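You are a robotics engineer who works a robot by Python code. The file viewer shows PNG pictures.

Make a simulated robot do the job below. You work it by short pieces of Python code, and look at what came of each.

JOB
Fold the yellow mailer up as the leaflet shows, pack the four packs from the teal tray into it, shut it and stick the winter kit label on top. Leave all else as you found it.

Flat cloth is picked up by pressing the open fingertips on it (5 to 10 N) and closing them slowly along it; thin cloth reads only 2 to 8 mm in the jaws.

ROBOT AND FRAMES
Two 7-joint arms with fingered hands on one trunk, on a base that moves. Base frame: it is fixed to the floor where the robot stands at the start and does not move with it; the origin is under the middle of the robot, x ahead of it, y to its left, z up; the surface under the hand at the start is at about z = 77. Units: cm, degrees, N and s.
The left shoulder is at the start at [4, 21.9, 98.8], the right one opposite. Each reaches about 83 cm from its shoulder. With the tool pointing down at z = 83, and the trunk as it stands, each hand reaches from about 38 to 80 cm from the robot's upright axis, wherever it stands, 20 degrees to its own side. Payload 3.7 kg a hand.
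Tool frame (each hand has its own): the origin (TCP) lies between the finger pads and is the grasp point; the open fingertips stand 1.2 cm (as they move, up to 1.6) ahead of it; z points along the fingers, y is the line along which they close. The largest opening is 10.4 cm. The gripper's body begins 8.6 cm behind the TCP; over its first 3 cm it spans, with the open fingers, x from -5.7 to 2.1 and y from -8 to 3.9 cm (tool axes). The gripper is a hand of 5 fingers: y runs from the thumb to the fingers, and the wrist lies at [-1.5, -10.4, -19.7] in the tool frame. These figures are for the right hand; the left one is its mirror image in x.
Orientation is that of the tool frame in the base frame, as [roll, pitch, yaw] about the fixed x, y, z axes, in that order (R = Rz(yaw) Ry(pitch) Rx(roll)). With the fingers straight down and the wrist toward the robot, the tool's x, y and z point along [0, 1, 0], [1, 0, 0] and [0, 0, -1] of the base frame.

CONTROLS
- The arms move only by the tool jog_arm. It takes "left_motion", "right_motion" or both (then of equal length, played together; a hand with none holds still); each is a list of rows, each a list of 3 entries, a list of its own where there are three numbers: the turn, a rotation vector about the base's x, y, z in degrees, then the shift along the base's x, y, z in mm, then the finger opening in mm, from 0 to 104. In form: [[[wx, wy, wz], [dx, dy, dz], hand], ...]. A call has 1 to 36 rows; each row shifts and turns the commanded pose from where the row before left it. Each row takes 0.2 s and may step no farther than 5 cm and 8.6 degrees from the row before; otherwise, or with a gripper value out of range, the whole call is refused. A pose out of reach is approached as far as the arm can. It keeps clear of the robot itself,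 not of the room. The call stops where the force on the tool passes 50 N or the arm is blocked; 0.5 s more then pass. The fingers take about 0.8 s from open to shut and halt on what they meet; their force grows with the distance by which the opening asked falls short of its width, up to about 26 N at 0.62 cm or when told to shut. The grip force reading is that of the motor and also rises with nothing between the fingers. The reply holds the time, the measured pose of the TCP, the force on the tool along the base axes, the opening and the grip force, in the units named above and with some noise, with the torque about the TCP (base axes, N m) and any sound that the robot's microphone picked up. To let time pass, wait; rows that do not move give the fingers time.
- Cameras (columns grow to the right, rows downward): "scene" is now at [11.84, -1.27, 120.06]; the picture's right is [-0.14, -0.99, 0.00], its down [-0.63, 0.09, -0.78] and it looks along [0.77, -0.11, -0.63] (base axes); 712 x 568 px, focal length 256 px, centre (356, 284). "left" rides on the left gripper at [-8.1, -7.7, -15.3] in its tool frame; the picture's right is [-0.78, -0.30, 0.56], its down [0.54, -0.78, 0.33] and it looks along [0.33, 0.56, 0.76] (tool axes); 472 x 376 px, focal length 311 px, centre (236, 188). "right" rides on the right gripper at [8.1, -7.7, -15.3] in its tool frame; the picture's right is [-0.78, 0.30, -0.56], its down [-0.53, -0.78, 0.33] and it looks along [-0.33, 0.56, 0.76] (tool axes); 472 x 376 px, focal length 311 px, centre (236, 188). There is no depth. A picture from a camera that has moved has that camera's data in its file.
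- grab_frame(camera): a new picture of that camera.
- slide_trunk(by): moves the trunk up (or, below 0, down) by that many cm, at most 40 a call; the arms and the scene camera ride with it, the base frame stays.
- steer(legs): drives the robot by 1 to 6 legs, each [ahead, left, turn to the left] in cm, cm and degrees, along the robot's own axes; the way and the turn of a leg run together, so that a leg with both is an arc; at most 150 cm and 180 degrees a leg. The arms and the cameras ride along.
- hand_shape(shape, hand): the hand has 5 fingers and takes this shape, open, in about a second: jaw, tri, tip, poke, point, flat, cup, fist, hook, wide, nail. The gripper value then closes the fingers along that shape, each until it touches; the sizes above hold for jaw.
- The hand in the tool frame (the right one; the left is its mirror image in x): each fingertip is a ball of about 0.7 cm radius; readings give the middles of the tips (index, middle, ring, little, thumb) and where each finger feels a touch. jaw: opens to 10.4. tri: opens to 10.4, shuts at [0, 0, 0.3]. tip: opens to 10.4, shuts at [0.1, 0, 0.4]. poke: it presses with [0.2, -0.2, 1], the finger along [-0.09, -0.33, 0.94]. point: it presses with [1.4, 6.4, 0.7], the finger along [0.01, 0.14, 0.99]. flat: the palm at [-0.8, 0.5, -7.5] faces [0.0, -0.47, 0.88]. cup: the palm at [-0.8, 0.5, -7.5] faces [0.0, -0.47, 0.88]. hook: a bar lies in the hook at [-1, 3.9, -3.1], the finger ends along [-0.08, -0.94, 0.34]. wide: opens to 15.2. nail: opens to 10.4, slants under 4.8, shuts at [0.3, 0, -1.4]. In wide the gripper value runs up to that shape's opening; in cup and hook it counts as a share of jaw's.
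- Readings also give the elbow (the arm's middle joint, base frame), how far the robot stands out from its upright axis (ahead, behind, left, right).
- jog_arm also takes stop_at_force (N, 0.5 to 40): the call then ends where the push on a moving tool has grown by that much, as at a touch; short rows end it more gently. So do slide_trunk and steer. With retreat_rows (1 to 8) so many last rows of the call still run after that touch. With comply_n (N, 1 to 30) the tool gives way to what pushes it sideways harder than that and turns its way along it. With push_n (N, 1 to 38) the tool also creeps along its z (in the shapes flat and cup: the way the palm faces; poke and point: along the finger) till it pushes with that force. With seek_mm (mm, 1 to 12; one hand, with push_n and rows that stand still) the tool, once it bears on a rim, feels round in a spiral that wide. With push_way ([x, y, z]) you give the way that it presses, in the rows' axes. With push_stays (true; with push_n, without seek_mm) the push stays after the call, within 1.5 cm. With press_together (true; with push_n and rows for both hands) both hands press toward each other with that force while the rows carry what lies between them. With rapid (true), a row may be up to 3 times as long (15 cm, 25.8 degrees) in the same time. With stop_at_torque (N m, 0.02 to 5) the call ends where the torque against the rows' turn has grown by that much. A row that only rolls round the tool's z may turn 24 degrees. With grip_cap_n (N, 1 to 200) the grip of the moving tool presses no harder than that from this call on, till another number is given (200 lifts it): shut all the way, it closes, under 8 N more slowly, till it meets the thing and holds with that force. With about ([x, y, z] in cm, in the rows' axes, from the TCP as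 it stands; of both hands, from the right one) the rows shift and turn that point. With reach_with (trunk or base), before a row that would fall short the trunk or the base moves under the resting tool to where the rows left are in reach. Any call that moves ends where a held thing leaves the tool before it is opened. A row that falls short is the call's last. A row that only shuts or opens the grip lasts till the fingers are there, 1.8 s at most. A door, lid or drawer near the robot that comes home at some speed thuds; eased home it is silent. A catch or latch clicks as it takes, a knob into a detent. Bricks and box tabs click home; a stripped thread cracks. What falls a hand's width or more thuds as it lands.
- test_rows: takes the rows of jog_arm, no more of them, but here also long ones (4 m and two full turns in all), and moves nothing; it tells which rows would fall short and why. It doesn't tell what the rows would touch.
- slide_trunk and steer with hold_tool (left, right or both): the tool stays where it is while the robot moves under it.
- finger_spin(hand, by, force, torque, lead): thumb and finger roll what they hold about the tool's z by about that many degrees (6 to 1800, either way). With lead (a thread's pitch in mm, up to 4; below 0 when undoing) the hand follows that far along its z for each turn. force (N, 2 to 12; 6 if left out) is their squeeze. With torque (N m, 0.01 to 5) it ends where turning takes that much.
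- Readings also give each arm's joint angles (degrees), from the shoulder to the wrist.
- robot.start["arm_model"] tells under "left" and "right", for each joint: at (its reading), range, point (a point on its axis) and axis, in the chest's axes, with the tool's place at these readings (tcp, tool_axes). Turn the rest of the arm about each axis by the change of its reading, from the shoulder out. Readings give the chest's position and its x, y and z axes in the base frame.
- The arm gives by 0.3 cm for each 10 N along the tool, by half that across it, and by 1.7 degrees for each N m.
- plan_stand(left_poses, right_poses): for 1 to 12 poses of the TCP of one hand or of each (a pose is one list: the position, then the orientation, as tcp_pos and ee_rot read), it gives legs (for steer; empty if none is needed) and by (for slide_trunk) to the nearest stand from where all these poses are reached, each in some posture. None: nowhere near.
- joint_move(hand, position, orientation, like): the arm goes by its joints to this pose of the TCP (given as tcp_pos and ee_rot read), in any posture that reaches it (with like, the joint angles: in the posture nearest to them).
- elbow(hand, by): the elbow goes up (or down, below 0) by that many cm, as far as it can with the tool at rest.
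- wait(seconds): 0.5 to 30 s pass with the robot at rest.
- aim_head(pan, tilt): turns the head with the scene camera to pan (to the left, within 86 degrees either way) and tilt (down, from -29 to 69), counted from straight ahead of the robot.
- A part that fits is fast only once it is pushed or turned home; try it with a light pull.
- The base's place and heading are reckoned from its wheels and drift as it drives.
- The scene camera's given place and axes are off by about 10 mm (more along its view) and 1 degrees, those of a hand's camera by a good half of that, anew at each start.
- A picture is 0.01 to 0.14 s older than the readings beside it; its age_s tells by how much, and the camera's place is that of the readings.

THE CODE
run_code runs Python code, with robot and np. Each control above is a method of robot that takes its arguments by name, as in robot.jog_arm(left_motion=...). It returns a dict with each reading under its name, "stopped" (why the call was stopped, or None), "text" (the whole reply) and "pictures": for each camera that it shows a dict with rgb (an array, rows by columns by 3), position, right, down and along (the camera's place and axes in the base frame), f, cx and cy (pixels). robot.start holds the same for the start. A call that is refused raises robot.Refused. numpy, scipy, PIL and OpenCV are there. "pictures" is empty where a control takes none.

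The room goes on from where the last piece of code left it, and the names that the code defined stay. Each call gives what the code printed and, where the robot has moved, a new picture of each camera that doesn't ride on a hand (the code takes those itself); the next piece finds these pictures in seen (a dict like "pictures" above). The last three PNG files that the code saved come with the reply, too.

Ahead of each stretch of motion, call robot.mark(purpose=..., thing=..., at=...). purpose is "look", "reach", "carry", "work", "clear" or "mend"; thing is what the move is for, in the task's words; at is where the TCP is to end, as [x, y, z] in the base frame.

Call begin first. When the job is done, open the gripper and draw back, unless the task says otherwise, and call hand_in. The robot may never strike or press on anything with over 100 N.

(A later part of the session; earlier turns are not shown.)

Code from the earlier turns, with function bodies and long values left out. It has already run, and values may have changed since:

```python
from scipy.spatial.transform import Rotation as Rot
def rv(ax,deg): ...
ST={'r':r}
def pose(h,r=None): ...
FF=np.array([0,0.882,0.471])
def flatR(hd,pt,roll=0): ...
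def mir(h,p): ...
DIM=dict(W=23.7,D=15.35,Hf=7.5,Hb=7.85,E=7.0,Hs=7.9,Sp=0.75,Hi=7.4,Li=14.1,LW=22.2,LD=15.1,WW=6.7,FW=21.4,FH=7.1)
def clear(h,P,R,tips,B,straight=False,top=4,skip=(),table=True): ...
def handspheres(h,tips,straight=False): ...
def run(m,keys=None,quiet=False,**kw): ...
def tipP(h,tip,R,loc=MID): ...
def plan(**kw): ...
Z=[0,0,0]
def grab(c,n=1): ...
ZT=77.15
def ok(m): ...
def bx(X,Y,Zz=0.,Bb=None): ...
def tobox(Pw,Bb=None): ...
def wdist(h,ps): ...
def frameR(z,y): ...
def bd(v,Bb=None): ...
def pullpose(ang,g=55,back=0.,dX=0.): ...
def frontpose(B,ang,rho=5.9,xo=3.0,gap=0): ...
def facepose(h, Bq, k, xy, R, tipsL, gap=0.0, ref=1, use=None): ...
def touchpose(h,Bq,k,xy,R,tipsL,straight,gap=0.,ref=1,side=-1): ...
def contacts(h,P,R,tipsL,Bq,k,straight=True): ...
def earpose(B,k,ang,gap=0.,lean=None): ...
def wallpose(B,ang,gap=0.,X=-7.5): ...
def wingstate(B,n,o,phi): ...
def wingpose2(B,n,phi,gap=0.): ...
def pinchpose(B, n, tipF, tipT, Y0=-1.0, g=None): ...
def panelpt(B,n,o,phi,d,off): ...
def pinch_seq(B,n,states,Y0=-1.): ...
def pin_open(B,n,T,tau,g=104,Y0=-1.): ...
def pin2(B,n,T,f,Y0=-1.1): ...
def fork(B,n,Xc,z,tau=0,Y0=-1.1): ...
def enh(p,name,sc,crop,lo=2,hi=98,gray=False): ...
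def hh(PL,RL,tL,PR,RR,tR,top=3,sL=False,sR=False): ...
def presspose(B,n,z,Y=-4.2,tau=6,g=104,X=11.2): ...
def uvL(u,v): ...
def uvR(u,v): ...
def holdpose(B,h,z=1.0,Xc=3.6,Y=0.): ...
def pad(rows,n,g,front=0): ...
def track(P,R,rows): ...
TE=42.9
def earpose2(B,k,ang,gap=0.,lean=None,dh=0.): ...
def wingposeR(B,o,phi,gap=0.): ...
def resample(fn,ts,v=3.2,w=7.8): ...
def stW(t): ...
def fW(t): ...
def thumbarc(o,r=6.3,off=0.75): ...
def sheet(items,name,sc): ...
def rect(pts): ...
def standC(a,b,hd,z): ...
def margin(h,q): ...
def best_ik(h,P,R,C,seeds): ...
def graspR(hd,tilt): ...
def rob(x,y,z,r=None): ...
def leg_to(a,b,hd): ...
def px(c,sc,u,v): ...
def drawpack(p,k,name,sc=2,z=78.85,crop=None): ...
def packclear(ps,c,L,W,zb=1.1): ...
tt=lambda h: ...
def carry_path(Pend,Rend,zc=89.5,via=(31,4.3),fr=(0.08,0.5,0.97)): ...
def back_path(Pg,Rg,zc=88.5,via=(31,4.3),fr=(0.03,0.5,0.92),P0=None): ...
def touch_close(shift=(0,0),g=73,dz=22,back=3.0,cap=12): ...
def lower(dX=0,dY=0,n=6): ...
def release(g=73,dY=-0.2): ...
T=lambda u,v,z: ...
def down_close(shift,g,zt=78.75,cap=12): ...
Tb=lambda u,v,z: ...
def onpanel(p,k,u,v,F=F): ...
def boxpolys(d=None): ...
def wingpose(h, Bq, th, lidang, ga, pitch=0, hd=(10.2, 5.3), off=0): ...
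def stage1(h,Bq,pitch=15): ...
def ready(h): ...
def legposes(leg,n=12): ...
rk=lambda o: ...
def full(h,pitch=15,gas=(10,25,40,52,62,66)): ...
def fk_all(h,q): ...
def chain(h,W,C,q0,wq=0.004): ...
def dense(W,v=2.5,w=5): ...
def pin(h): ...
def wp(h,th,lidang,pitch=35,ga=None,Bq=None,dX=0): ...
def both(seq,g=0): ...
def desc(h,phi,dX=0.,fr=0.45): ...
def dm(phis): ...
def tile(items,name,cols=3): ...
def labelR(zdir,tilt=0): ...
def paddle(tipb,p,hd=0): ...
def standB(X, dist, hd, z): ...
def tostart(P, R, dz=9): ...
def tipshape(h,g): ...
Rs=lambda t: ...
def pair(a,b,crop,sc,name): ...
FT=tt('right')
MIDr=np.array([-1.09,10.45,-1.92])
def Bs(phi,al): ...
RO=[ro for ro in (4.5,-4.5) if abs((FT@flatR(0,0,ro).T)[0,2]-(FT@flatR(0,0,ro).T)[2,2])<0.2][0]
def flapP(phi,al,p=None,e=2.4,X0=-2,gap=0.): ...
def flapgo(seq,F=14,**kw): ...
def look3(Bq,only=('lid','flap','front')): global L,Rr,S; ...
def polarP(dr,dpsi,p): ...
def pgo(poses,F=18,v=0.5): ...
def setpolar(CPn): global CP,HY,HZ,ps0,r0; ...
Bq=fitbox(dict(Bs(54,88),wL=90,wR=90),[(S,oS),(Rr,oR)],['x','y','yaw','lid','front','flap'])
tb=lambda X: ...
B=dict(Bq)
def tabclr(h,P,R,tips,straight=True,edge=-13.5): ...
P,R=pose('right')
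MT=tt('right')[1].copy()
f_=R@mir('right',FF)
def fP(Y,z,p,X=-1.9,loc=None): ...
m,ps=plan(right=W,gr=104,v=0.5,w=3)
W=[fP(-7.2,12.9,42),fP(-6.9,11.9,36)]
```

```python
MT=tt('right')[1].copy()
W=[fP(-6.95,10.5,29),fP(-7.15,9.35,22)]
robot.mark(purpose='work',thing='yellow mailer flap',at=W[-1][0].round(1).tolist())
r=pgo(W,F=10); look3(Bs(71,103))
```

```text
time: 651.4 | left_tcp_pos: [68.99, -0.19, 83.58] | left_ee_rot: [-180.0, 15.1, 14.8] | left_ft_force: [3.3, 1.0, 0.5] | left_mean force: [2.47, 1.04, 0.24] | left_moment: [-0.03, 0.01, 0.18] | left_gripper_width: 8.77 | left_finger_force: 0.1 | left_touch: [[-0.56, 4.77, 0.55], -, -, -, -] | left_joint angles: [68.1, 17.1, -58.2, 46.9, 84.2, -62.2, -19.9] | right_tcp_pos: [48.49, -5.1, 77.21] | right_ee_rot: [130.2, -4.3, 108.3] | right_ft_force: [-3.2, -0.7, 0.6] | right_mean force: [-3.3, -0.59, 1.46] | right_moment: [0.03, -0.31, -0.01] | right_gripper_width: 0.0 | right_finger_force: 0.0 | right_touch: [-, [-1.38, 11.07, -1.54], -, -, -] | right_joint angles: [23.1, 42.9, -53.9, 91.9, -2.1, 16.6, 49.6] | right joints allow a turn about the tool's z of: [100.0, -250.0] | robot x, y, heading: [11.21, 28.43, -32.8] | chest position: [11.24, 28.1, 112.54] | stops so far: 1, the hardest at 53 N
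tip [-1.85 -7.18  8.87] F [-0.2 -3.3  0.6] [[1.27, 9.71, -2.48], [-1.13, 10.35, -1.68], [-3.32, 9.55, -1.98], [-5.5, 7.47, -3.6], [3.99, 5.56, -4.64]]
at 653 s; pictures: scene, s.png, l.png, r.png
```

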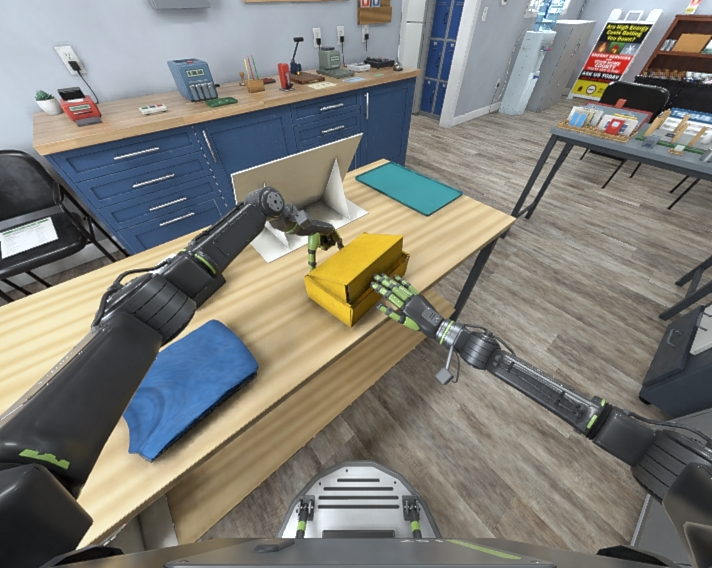

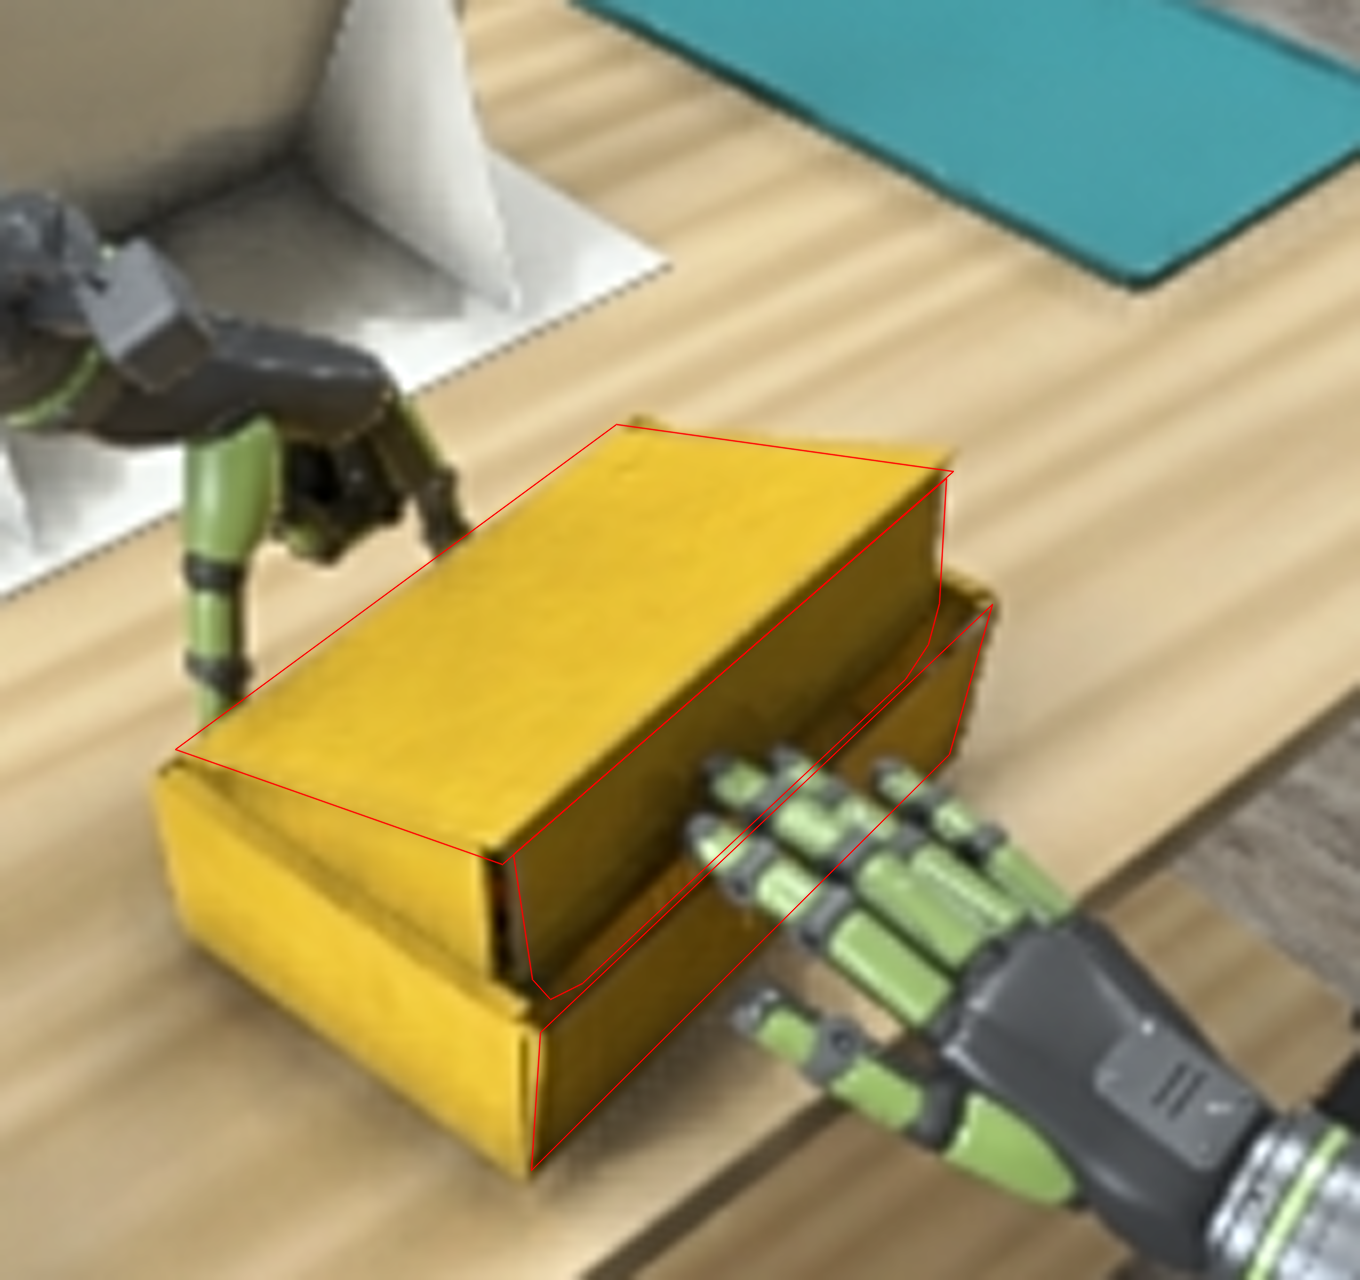

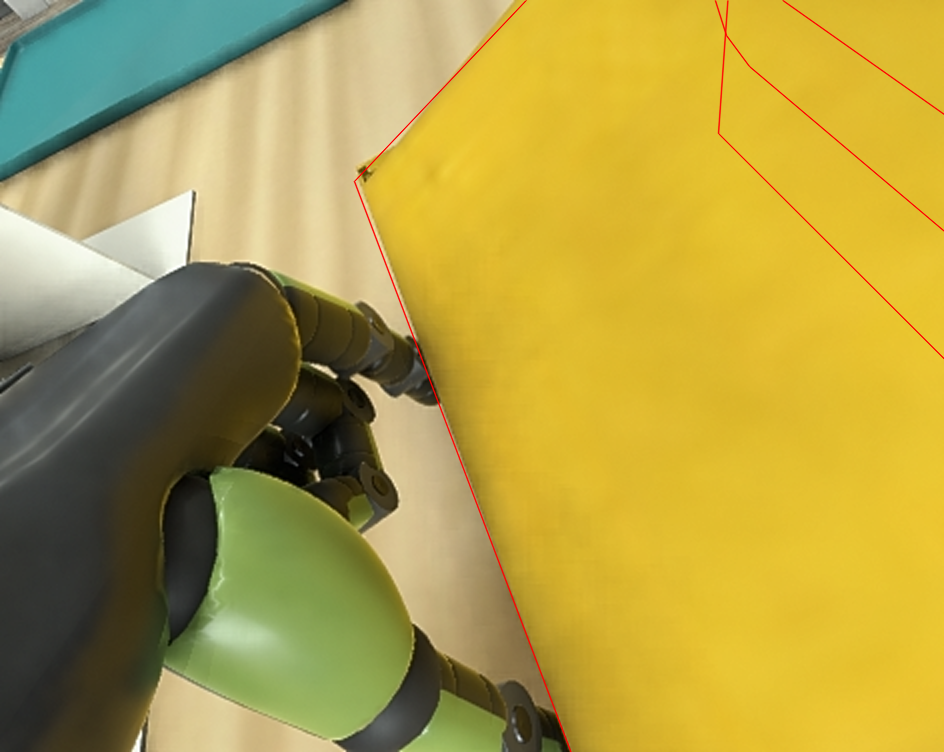

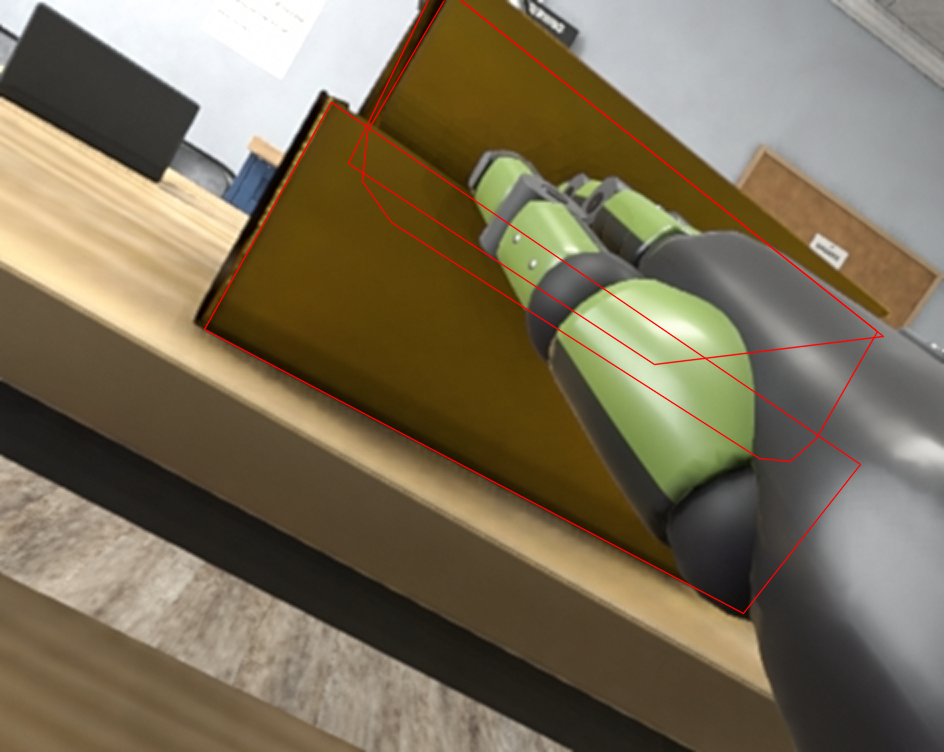

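```python
Pl,Rl=pose('left'); print((rv([0,0,1],-B['yaw'])@Rl).round(2))
Rdn=frameR(bd([0,0,-1.]),bd([1,0,0.])); print((rv([0,0,1],-B['yaw'])@Rdn).round(2))
TL=(tt('left')[0]+tt('left')[4])/2; print(TL)
def lP(X,Y,z,R): return (bx(X,Y,z)-R@TL,R)
c0=tobox(Pl+Rl@TL); print(c0)
from scipy.spatial.transform import Rotation as Rt, Slerp
sl=lambda A,Bm,t:A@Rt.from_rotvec(Rt.from_matrix(A.T@Bm).as_rotvec()*t).as_matrix()
W=[lP(c0[0],c0[1]+1.4,c0[2]+0.5,Rl),lP(-2.4,10.0,9.5,Rl),lP(-1.6,6.5,13.0,sl(Rl,Rdn,0.4)),lP(-0.6,1.0,14.5,sl(Rl,Rdn,0.8)),lP(0,-2.5,14.0,Rdn)]
m,ps=plan(left=W,gl=104,v=2.2); print(len(ps['left']),ok(m),wdist('left',ps['left']))
Bb=dict(Bs(69,97)); Bb['x'],Bb['y']=bx(0,0.7,0)[:2]
for P_,R_ in ps['left']: print(tobox(P_).round(1),clear('left',P_,R_,tt('left'),Bb,False,2,table=False))
m2,ps2=plan(left=W+[lP(0,-4,8.8,Rdn)],gl=104,v=2.2); print(ok(m2))
```

```text
[[ 0.03  1.   -0.01]
 [ 0.96 -0.03 -0.26]
 [-0.26 -0.   -0.97]]
[[-0.  1.  0.]
 [ 1. -0.  0.]
 [ 0.  0. -1.]]
[-0.09 -0.61  0.24]
[-2.96  8.29  6.15]
9 True [58. 59. 58. 56. 55. 54. 53. 52. 51.]
[-2.3 10.   7.3] [(0.7, 'back', 'idxtip'), (1.0, 'lid', 'idx')]
[-1.8 10.1  9.5] [(1.2, 'back', 'idxtip'), (1.2, 'lid', 'idxtip')]
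[-1.5  9.3 11.2] [(2.2, 'back', 'idxtip'), (2.2, 'lid', 'idxtip')]
[-1.1  7.5 12.7] [(2.9, 'lid', 'idxtip'), (3.6, 'back', 'idxtip')]
[-0.8  5.7 13.6] [(3.1, 'lid', 'idxtip'), (5.0, 'back', 'idxtip')]
[-0.4  3.8 14.3] [(3.1, 'lid', 'idxtip'), (5.5, 'wL', 'thtip')]
[-0.1  1.7 14.7] [(2.7, 'lid', 'idxtip'), (5.5, 'wL', 'thtip')]
[ 0.3 -0.4 14.7] [(2.0, 'lid', 'idxtip'), (4.6, 'flap', 'idxtip')]
[ 0.6 -2.4 14.2] [(0.8, 'lid', 'idxtip'), (2.5, 'flap', 'thtip')]
True
at 655 s; pictures: scene
```

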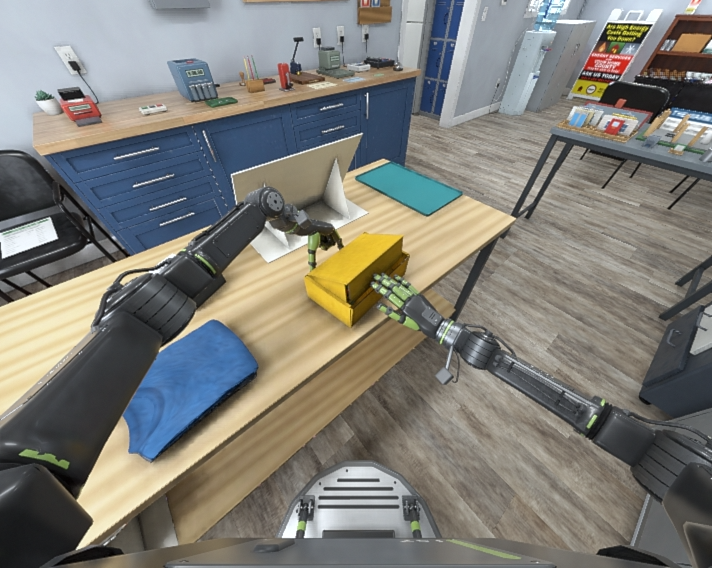

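```python
robot.mark(purpose='reach',thing='yellow mailer lid',at=W[-1][0].round(1).tolist())
r=run(m,keys=['left','right']); look3(Bb)
```

```text
time: 657.2 | left_tcp_pos: [59.17, -6.06, 91.52] | left_ee_rot: [-179.7, 0.0, 16.0] | left_ft_force: [-0.2, -0.3, 0.0] | left_moment: [-0.01, 0.01, 0.01] | left_gripper_width: 9.76 | left_finger_force: 0.0 | left_joint angles: [74.9, 14.7, -68.4, 75.6, 61.2, -67.1, 16.0] | right_tcp_pos: [48.5, -5.19, 77.28] | right_ee_rot: [130.3, -4.4, 108.3] | right_ft_force: [-1.2, 0.2, 0.6] | right_moment: [0.05, -0.05, -0.05] | right_gripper_width: 0.0 | right_finger_force: 0.1 | right_touch: [-, [-1.09, 10.92, -1.38], -, -, -] | right_joint angles: [23.5, 42.7, -54.3, 91.4, -2.2, 16.7, 49.7] | left joints allow a turn about the tool's z of: [60.0, -110.0] | robot x, y, heading: [11.21, 28.43, -32.8] | chest position: [11.17, 28.16, 112.86] | stops so far: 1, the hardest at 53 N
at 658 s; pictures: scene, s.png, l.png, r.png
```

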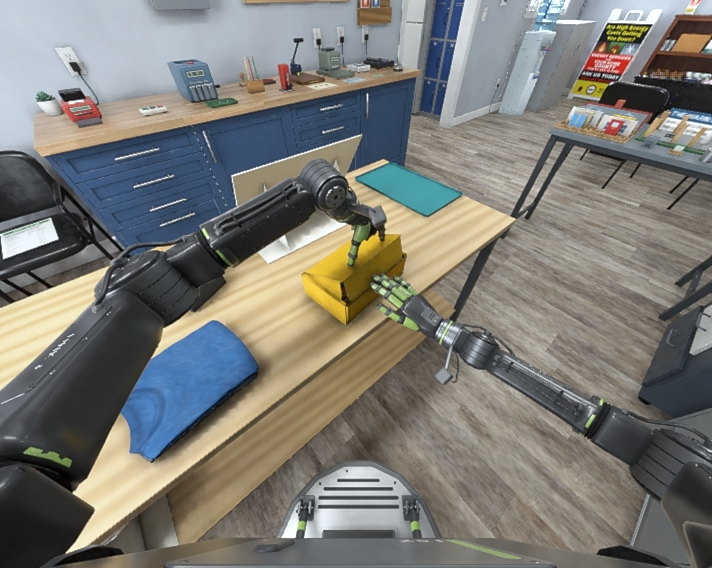

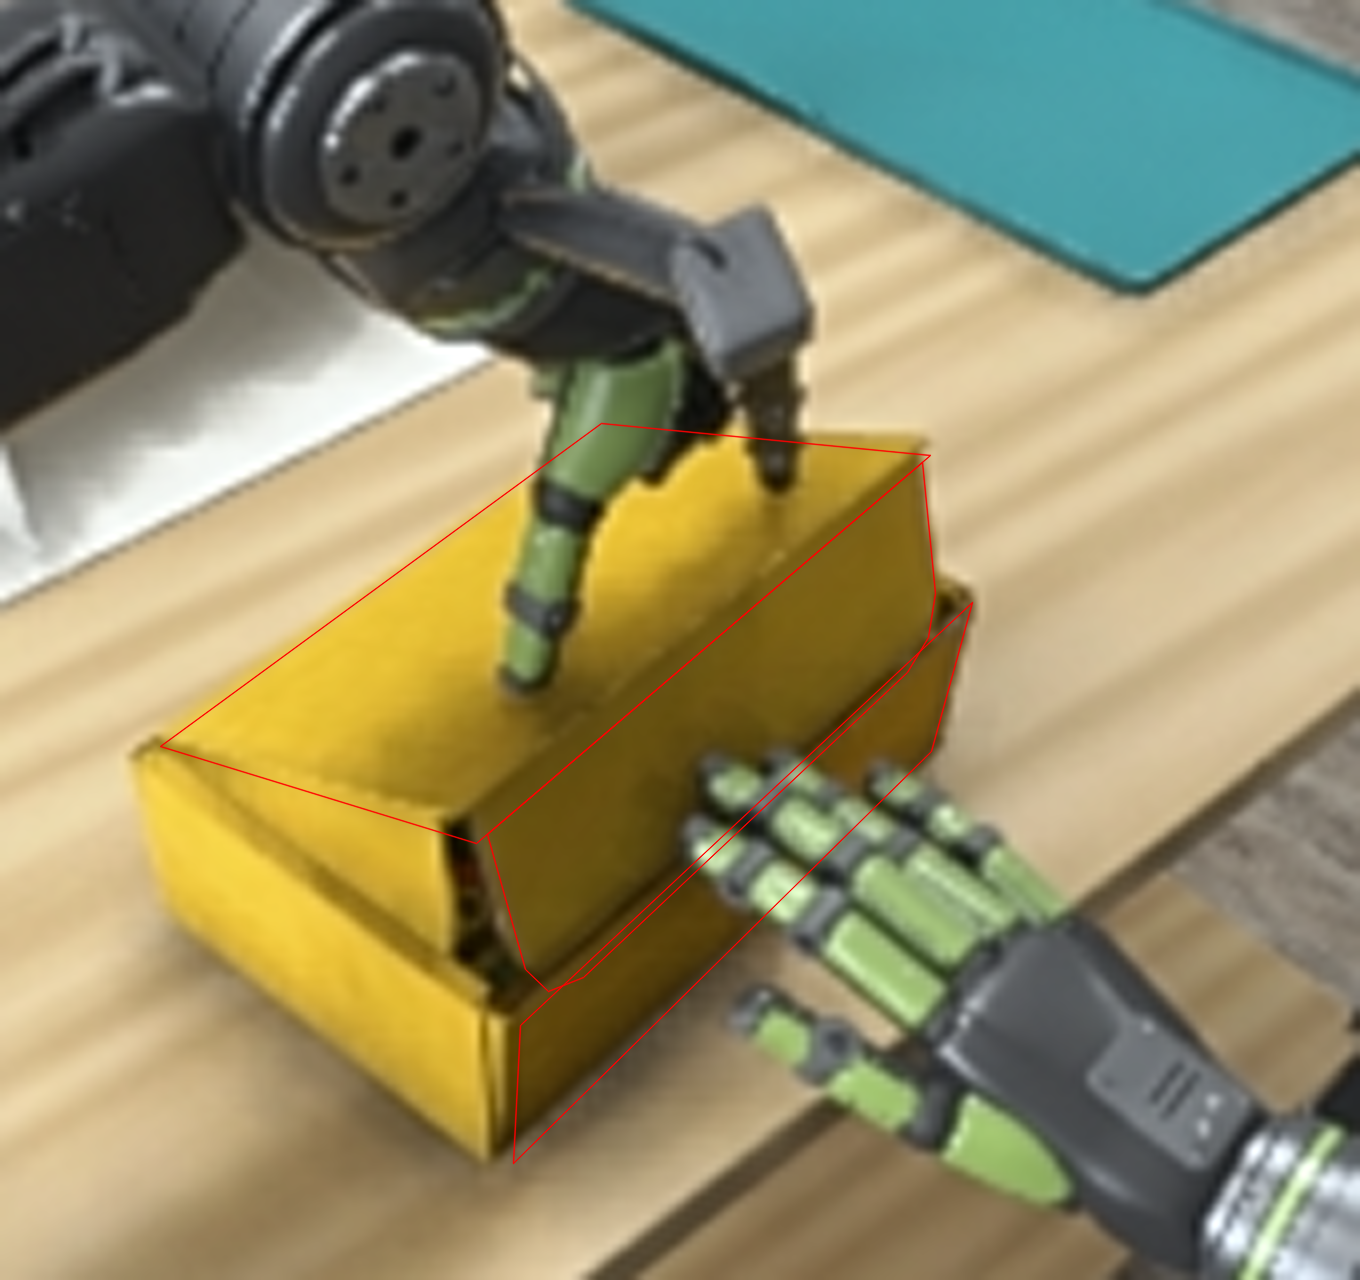

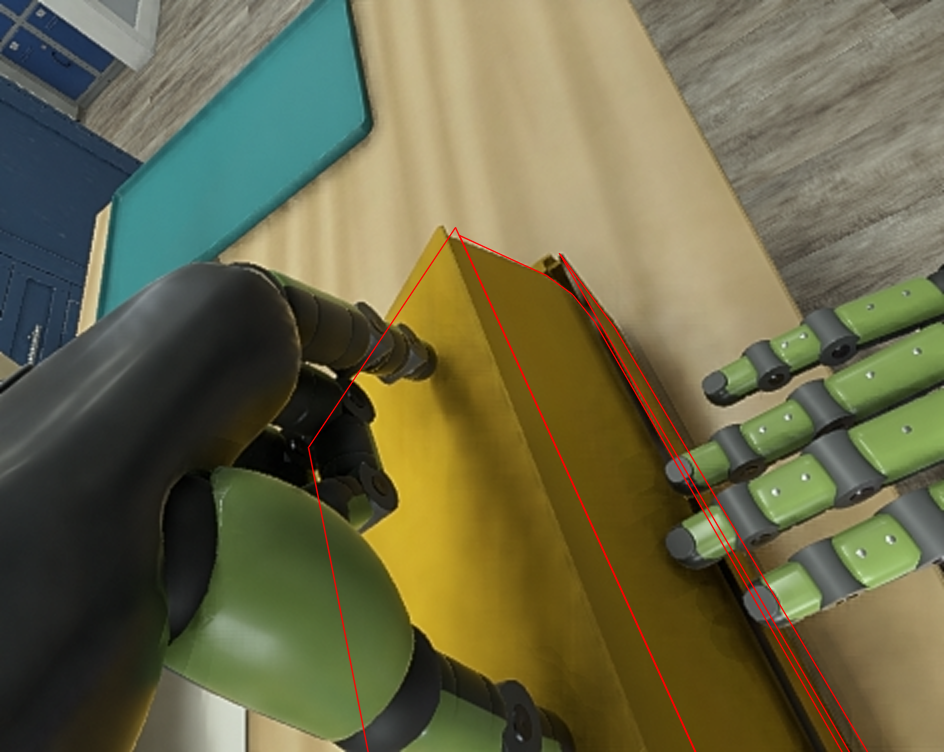

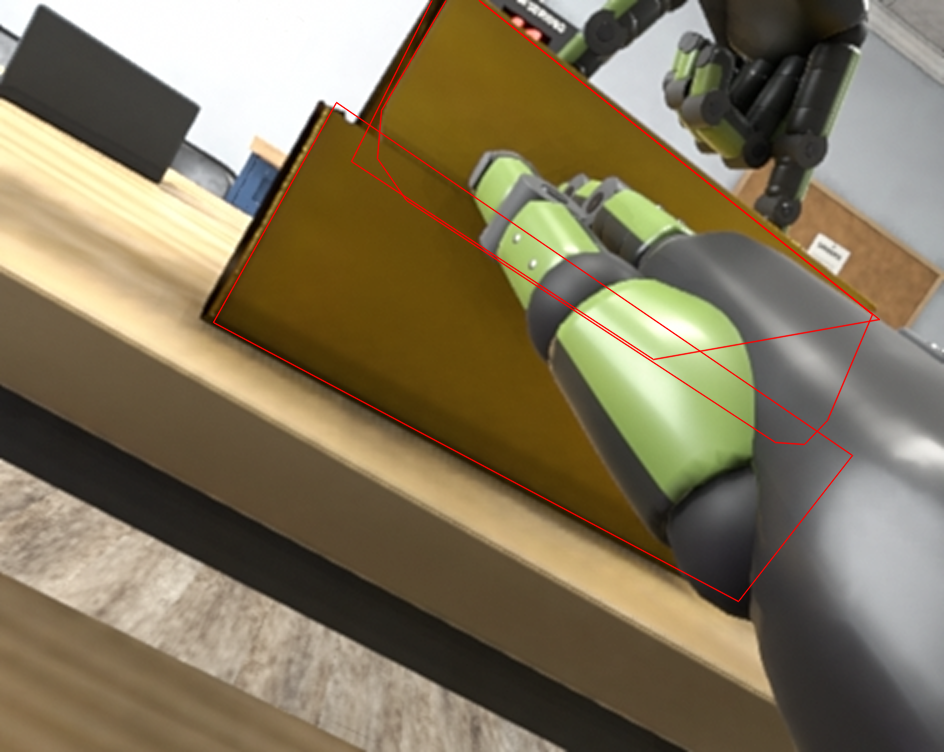

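```python
Bn=dict(B); Bn['x'],Bn['y']=bx(0,1.05,0)[:2]; B=Bn
TL=(tt('left')[0]+tt('left')[4])/2; Pl,Rl=pose('left'); print(tobox(Pl+Rl@TL),tt('left')[[0,4]])
Wl=[lP(0,-3.7,12.6,Rdn),lP(0,-4.2,10.8,Rdn),lP(0,-4.5,8.6,Rdn)]
m,ps=plan(left=Wl,gl=104,v=0.5); n=len(m['left_motion'])
Pr,Rr_=pose('right'); k=4
mr,_=plan(right=[(Pr+bd([0,-1.,0.15])*3.2,Rr_)],gr=104,n=n-k)
m['right_motion']=[[Z,Z,104]]*k+mr['right_motion']
for h in m: m[h]=m[h]+[[Z,Z,104]]*2
print(n,ok(m))
robot.mark(purpose='work',thing='yellow mailer lid',at=Wl[-1][0].round(1).tolist())
r=run(m,keys=['left','right'],stop_at_force=14); Pl,Rl=pose('left'); print([tobox(Pl+Rl@t).round(2) for t in tt('left')[[0,4]]]); look3(Bs(90,90))
```

```text
[ 0.43 -3.73 14.14] [[ 0.01  5.87  0.27]
 [-0.03 -5.96  0.06]]
12 True
time: 664.4 | left_tcp_pos: [58.55, -5.78, 85.82] | left_ee_rot: [179.9, -0.2, 16.5] | left_ft_force: [-1.9, -0.7, 1.5] | left_mean force: [-0.8, 0.27, 2.18] | left_moment: [0.02, 0.0, 0.03] | left_gripper_width: 9.98 | left_finger_force: 0.0 | left_touch: [[0.01, 5.97, 0.78], -, -, -, [-0.01, -5.92, 0.87]] | left_joint angles: [69.2, 15.0, -70.4, 75.9, 56.2, -62.2, 17.4] | right_tcp_pos: [45.6, -5.8, 77.65] | right_ee_rot: [130.6, -4.5, 108.3] | right_ft_force: [-0.8, -0.2, 0.5] | right_mean force: [0.09, 0.14, 0.28] | right_moment: [0.02, 0.02, 0.0] | right_gripper_width: 0.0 | right_finger_force: 0.1 | right_joint angles: [19.5, 47.4, -51.8, 95.7, -1.0, 17.7, 49.1] | left joints allow a turn about the tool's z of: [60.0, -110.0] | right joints allow a turn about the tool's z of: [110.0, -240.0] | robot x, y, heading: [11.21, 28.43, -32.8] | chest position: [11.16, 28.19, 112.86] | stops so far: 1, the hardest at 53 N
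[array([ 6.05, -4.23,  8.42]), array([-5.89, -4.14,  8.52])]
at 664 s; pictures: scene, s.png, l.png, r.png
```

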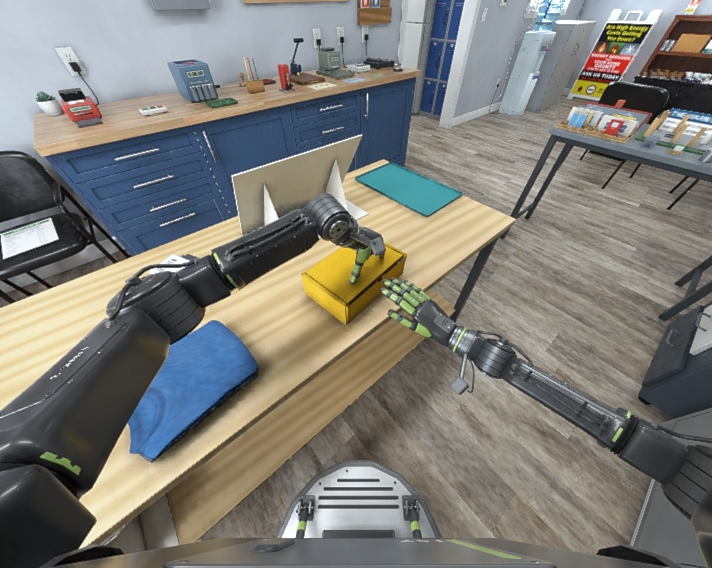

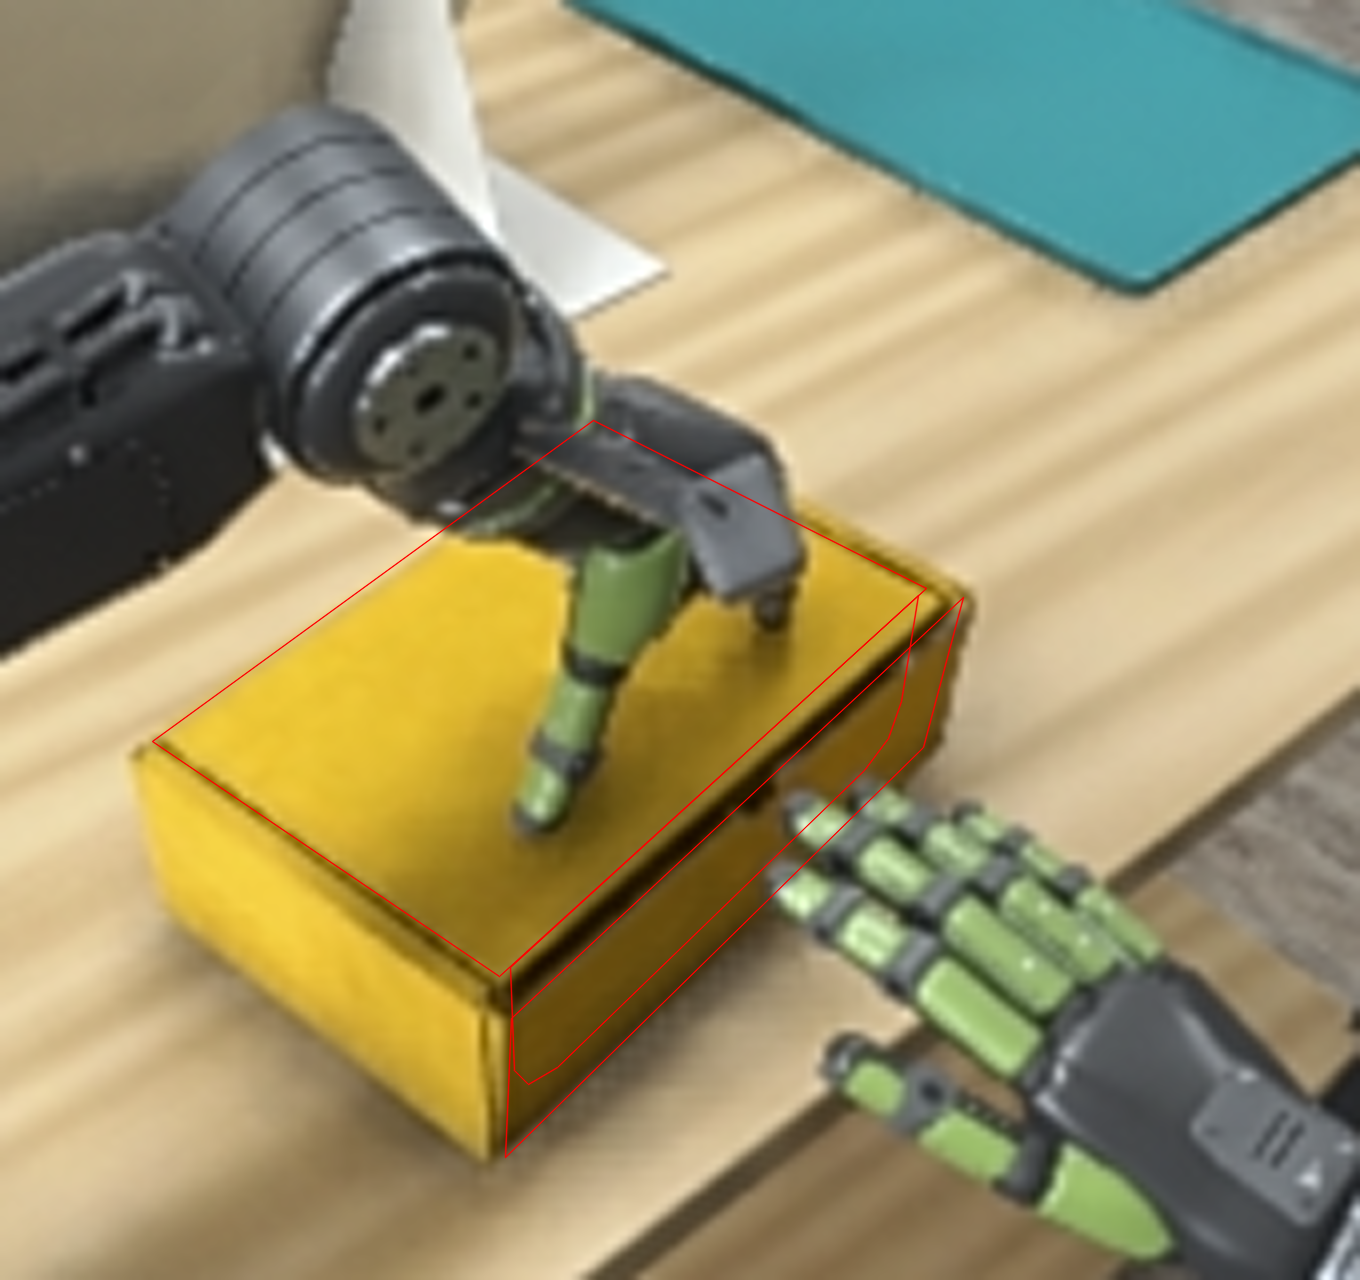

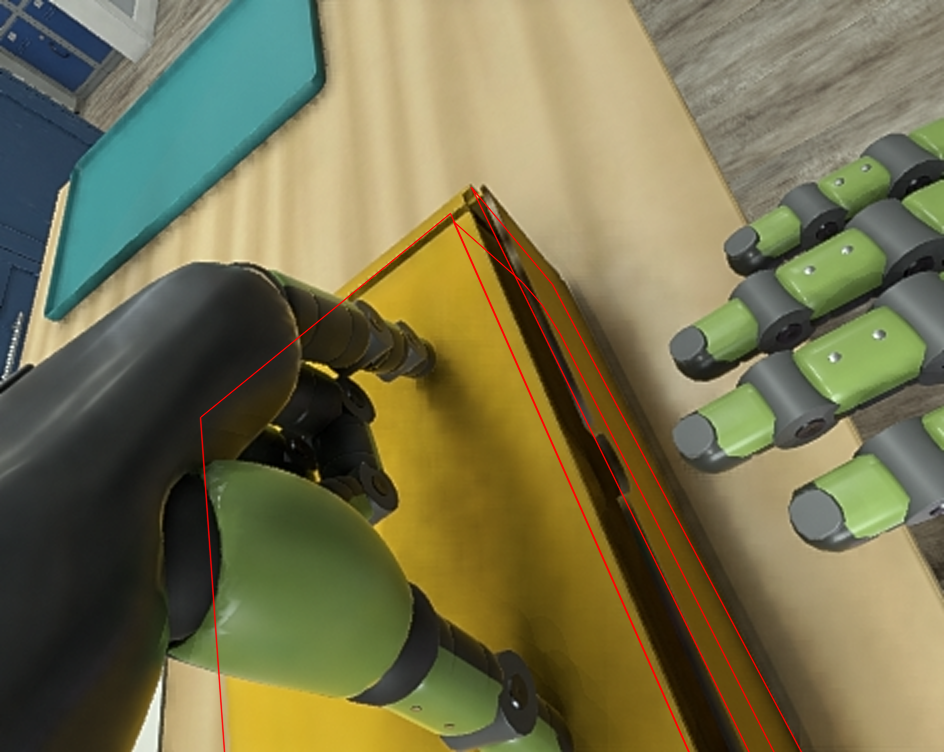

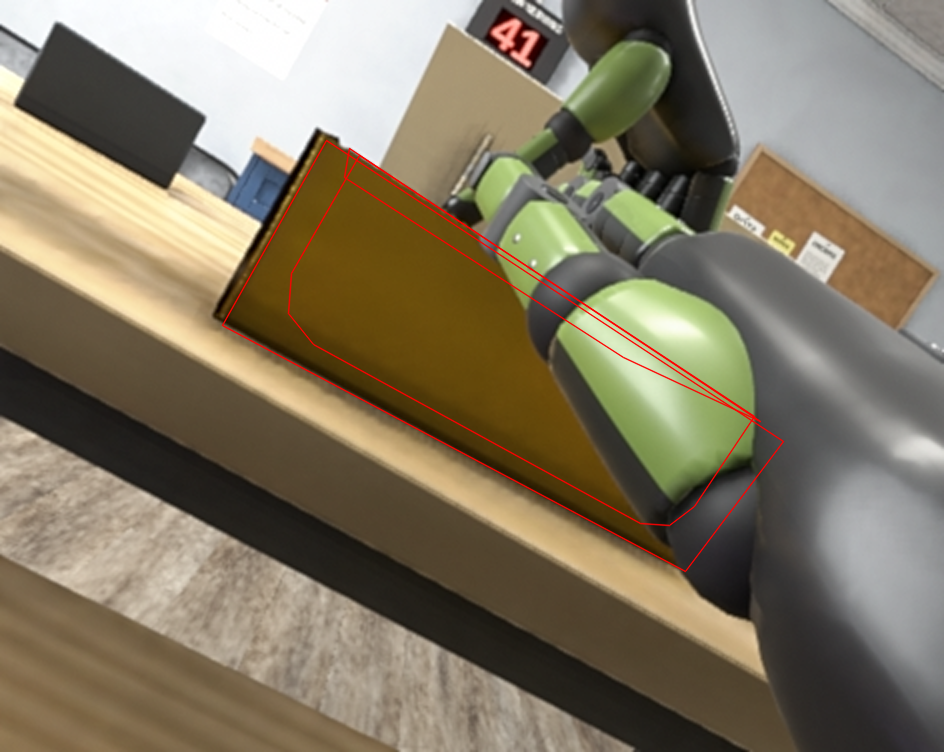

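```python
robot.mark(purpose='work',thing='yellow mailer lid',at=(Pl+[0,0,-0.5]).round(1).tolist())
r=run({'left_motion':[[Z,[0,0,-1.5],104]]*5+[[Z,Z,104]]*2},stop_at_force=5); Pl,Rl=pose('left'); print([tobox(Pl+Rl@t).round(2) for t in tt('left')[[0,4]]]); look3(Bs(92,90))
```

```text
STOPPED: stopped in row 7 (left hand): the force on the tool changed by as much as was asked; the commanded pose now lies on the row's line, as far along as the tool got | time: 666.4 | left_tcp_pos: [58.48, -6.01, 85.71] | left_ee_rot: [179.6, -0.2, 17.0] | left_ft_force: [0.5, -1.4, 4.3] | left_mean force: [0.01, 0.49, 5.82] | left_moment: [-0.14, -0.05, 0.02] | left_gripper_width: 8.98 | left_finger_force: 0.1 | left_touch: [[-0.24, 5.42, 1.02], -, -, -, [-0.13, -5.72, 0.95]] | left_joint angles: [68.8, 15.0, -70.4, 76.2, 55.3, -61.9, 18.2] | left joints allow a turn about the tool's z of: [60.0, -110.0] | robot x, y, heading: [11.21, 28.42, -32.8] | chest position: [11.15, 28.19, 112.86] | stops so far: 1, the hardest at 53 N | stopped in row 7 (left hand): the force on the tool changed by as much as was asked; the commanded pose now lies on the row's line, as far along as the tool got
[array([ 5.42, -4.36,  8.14]), array([-5.47, -4.47,  8.22])]
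at 668 s; pictures: scene, s.png, l.png, r.png
```

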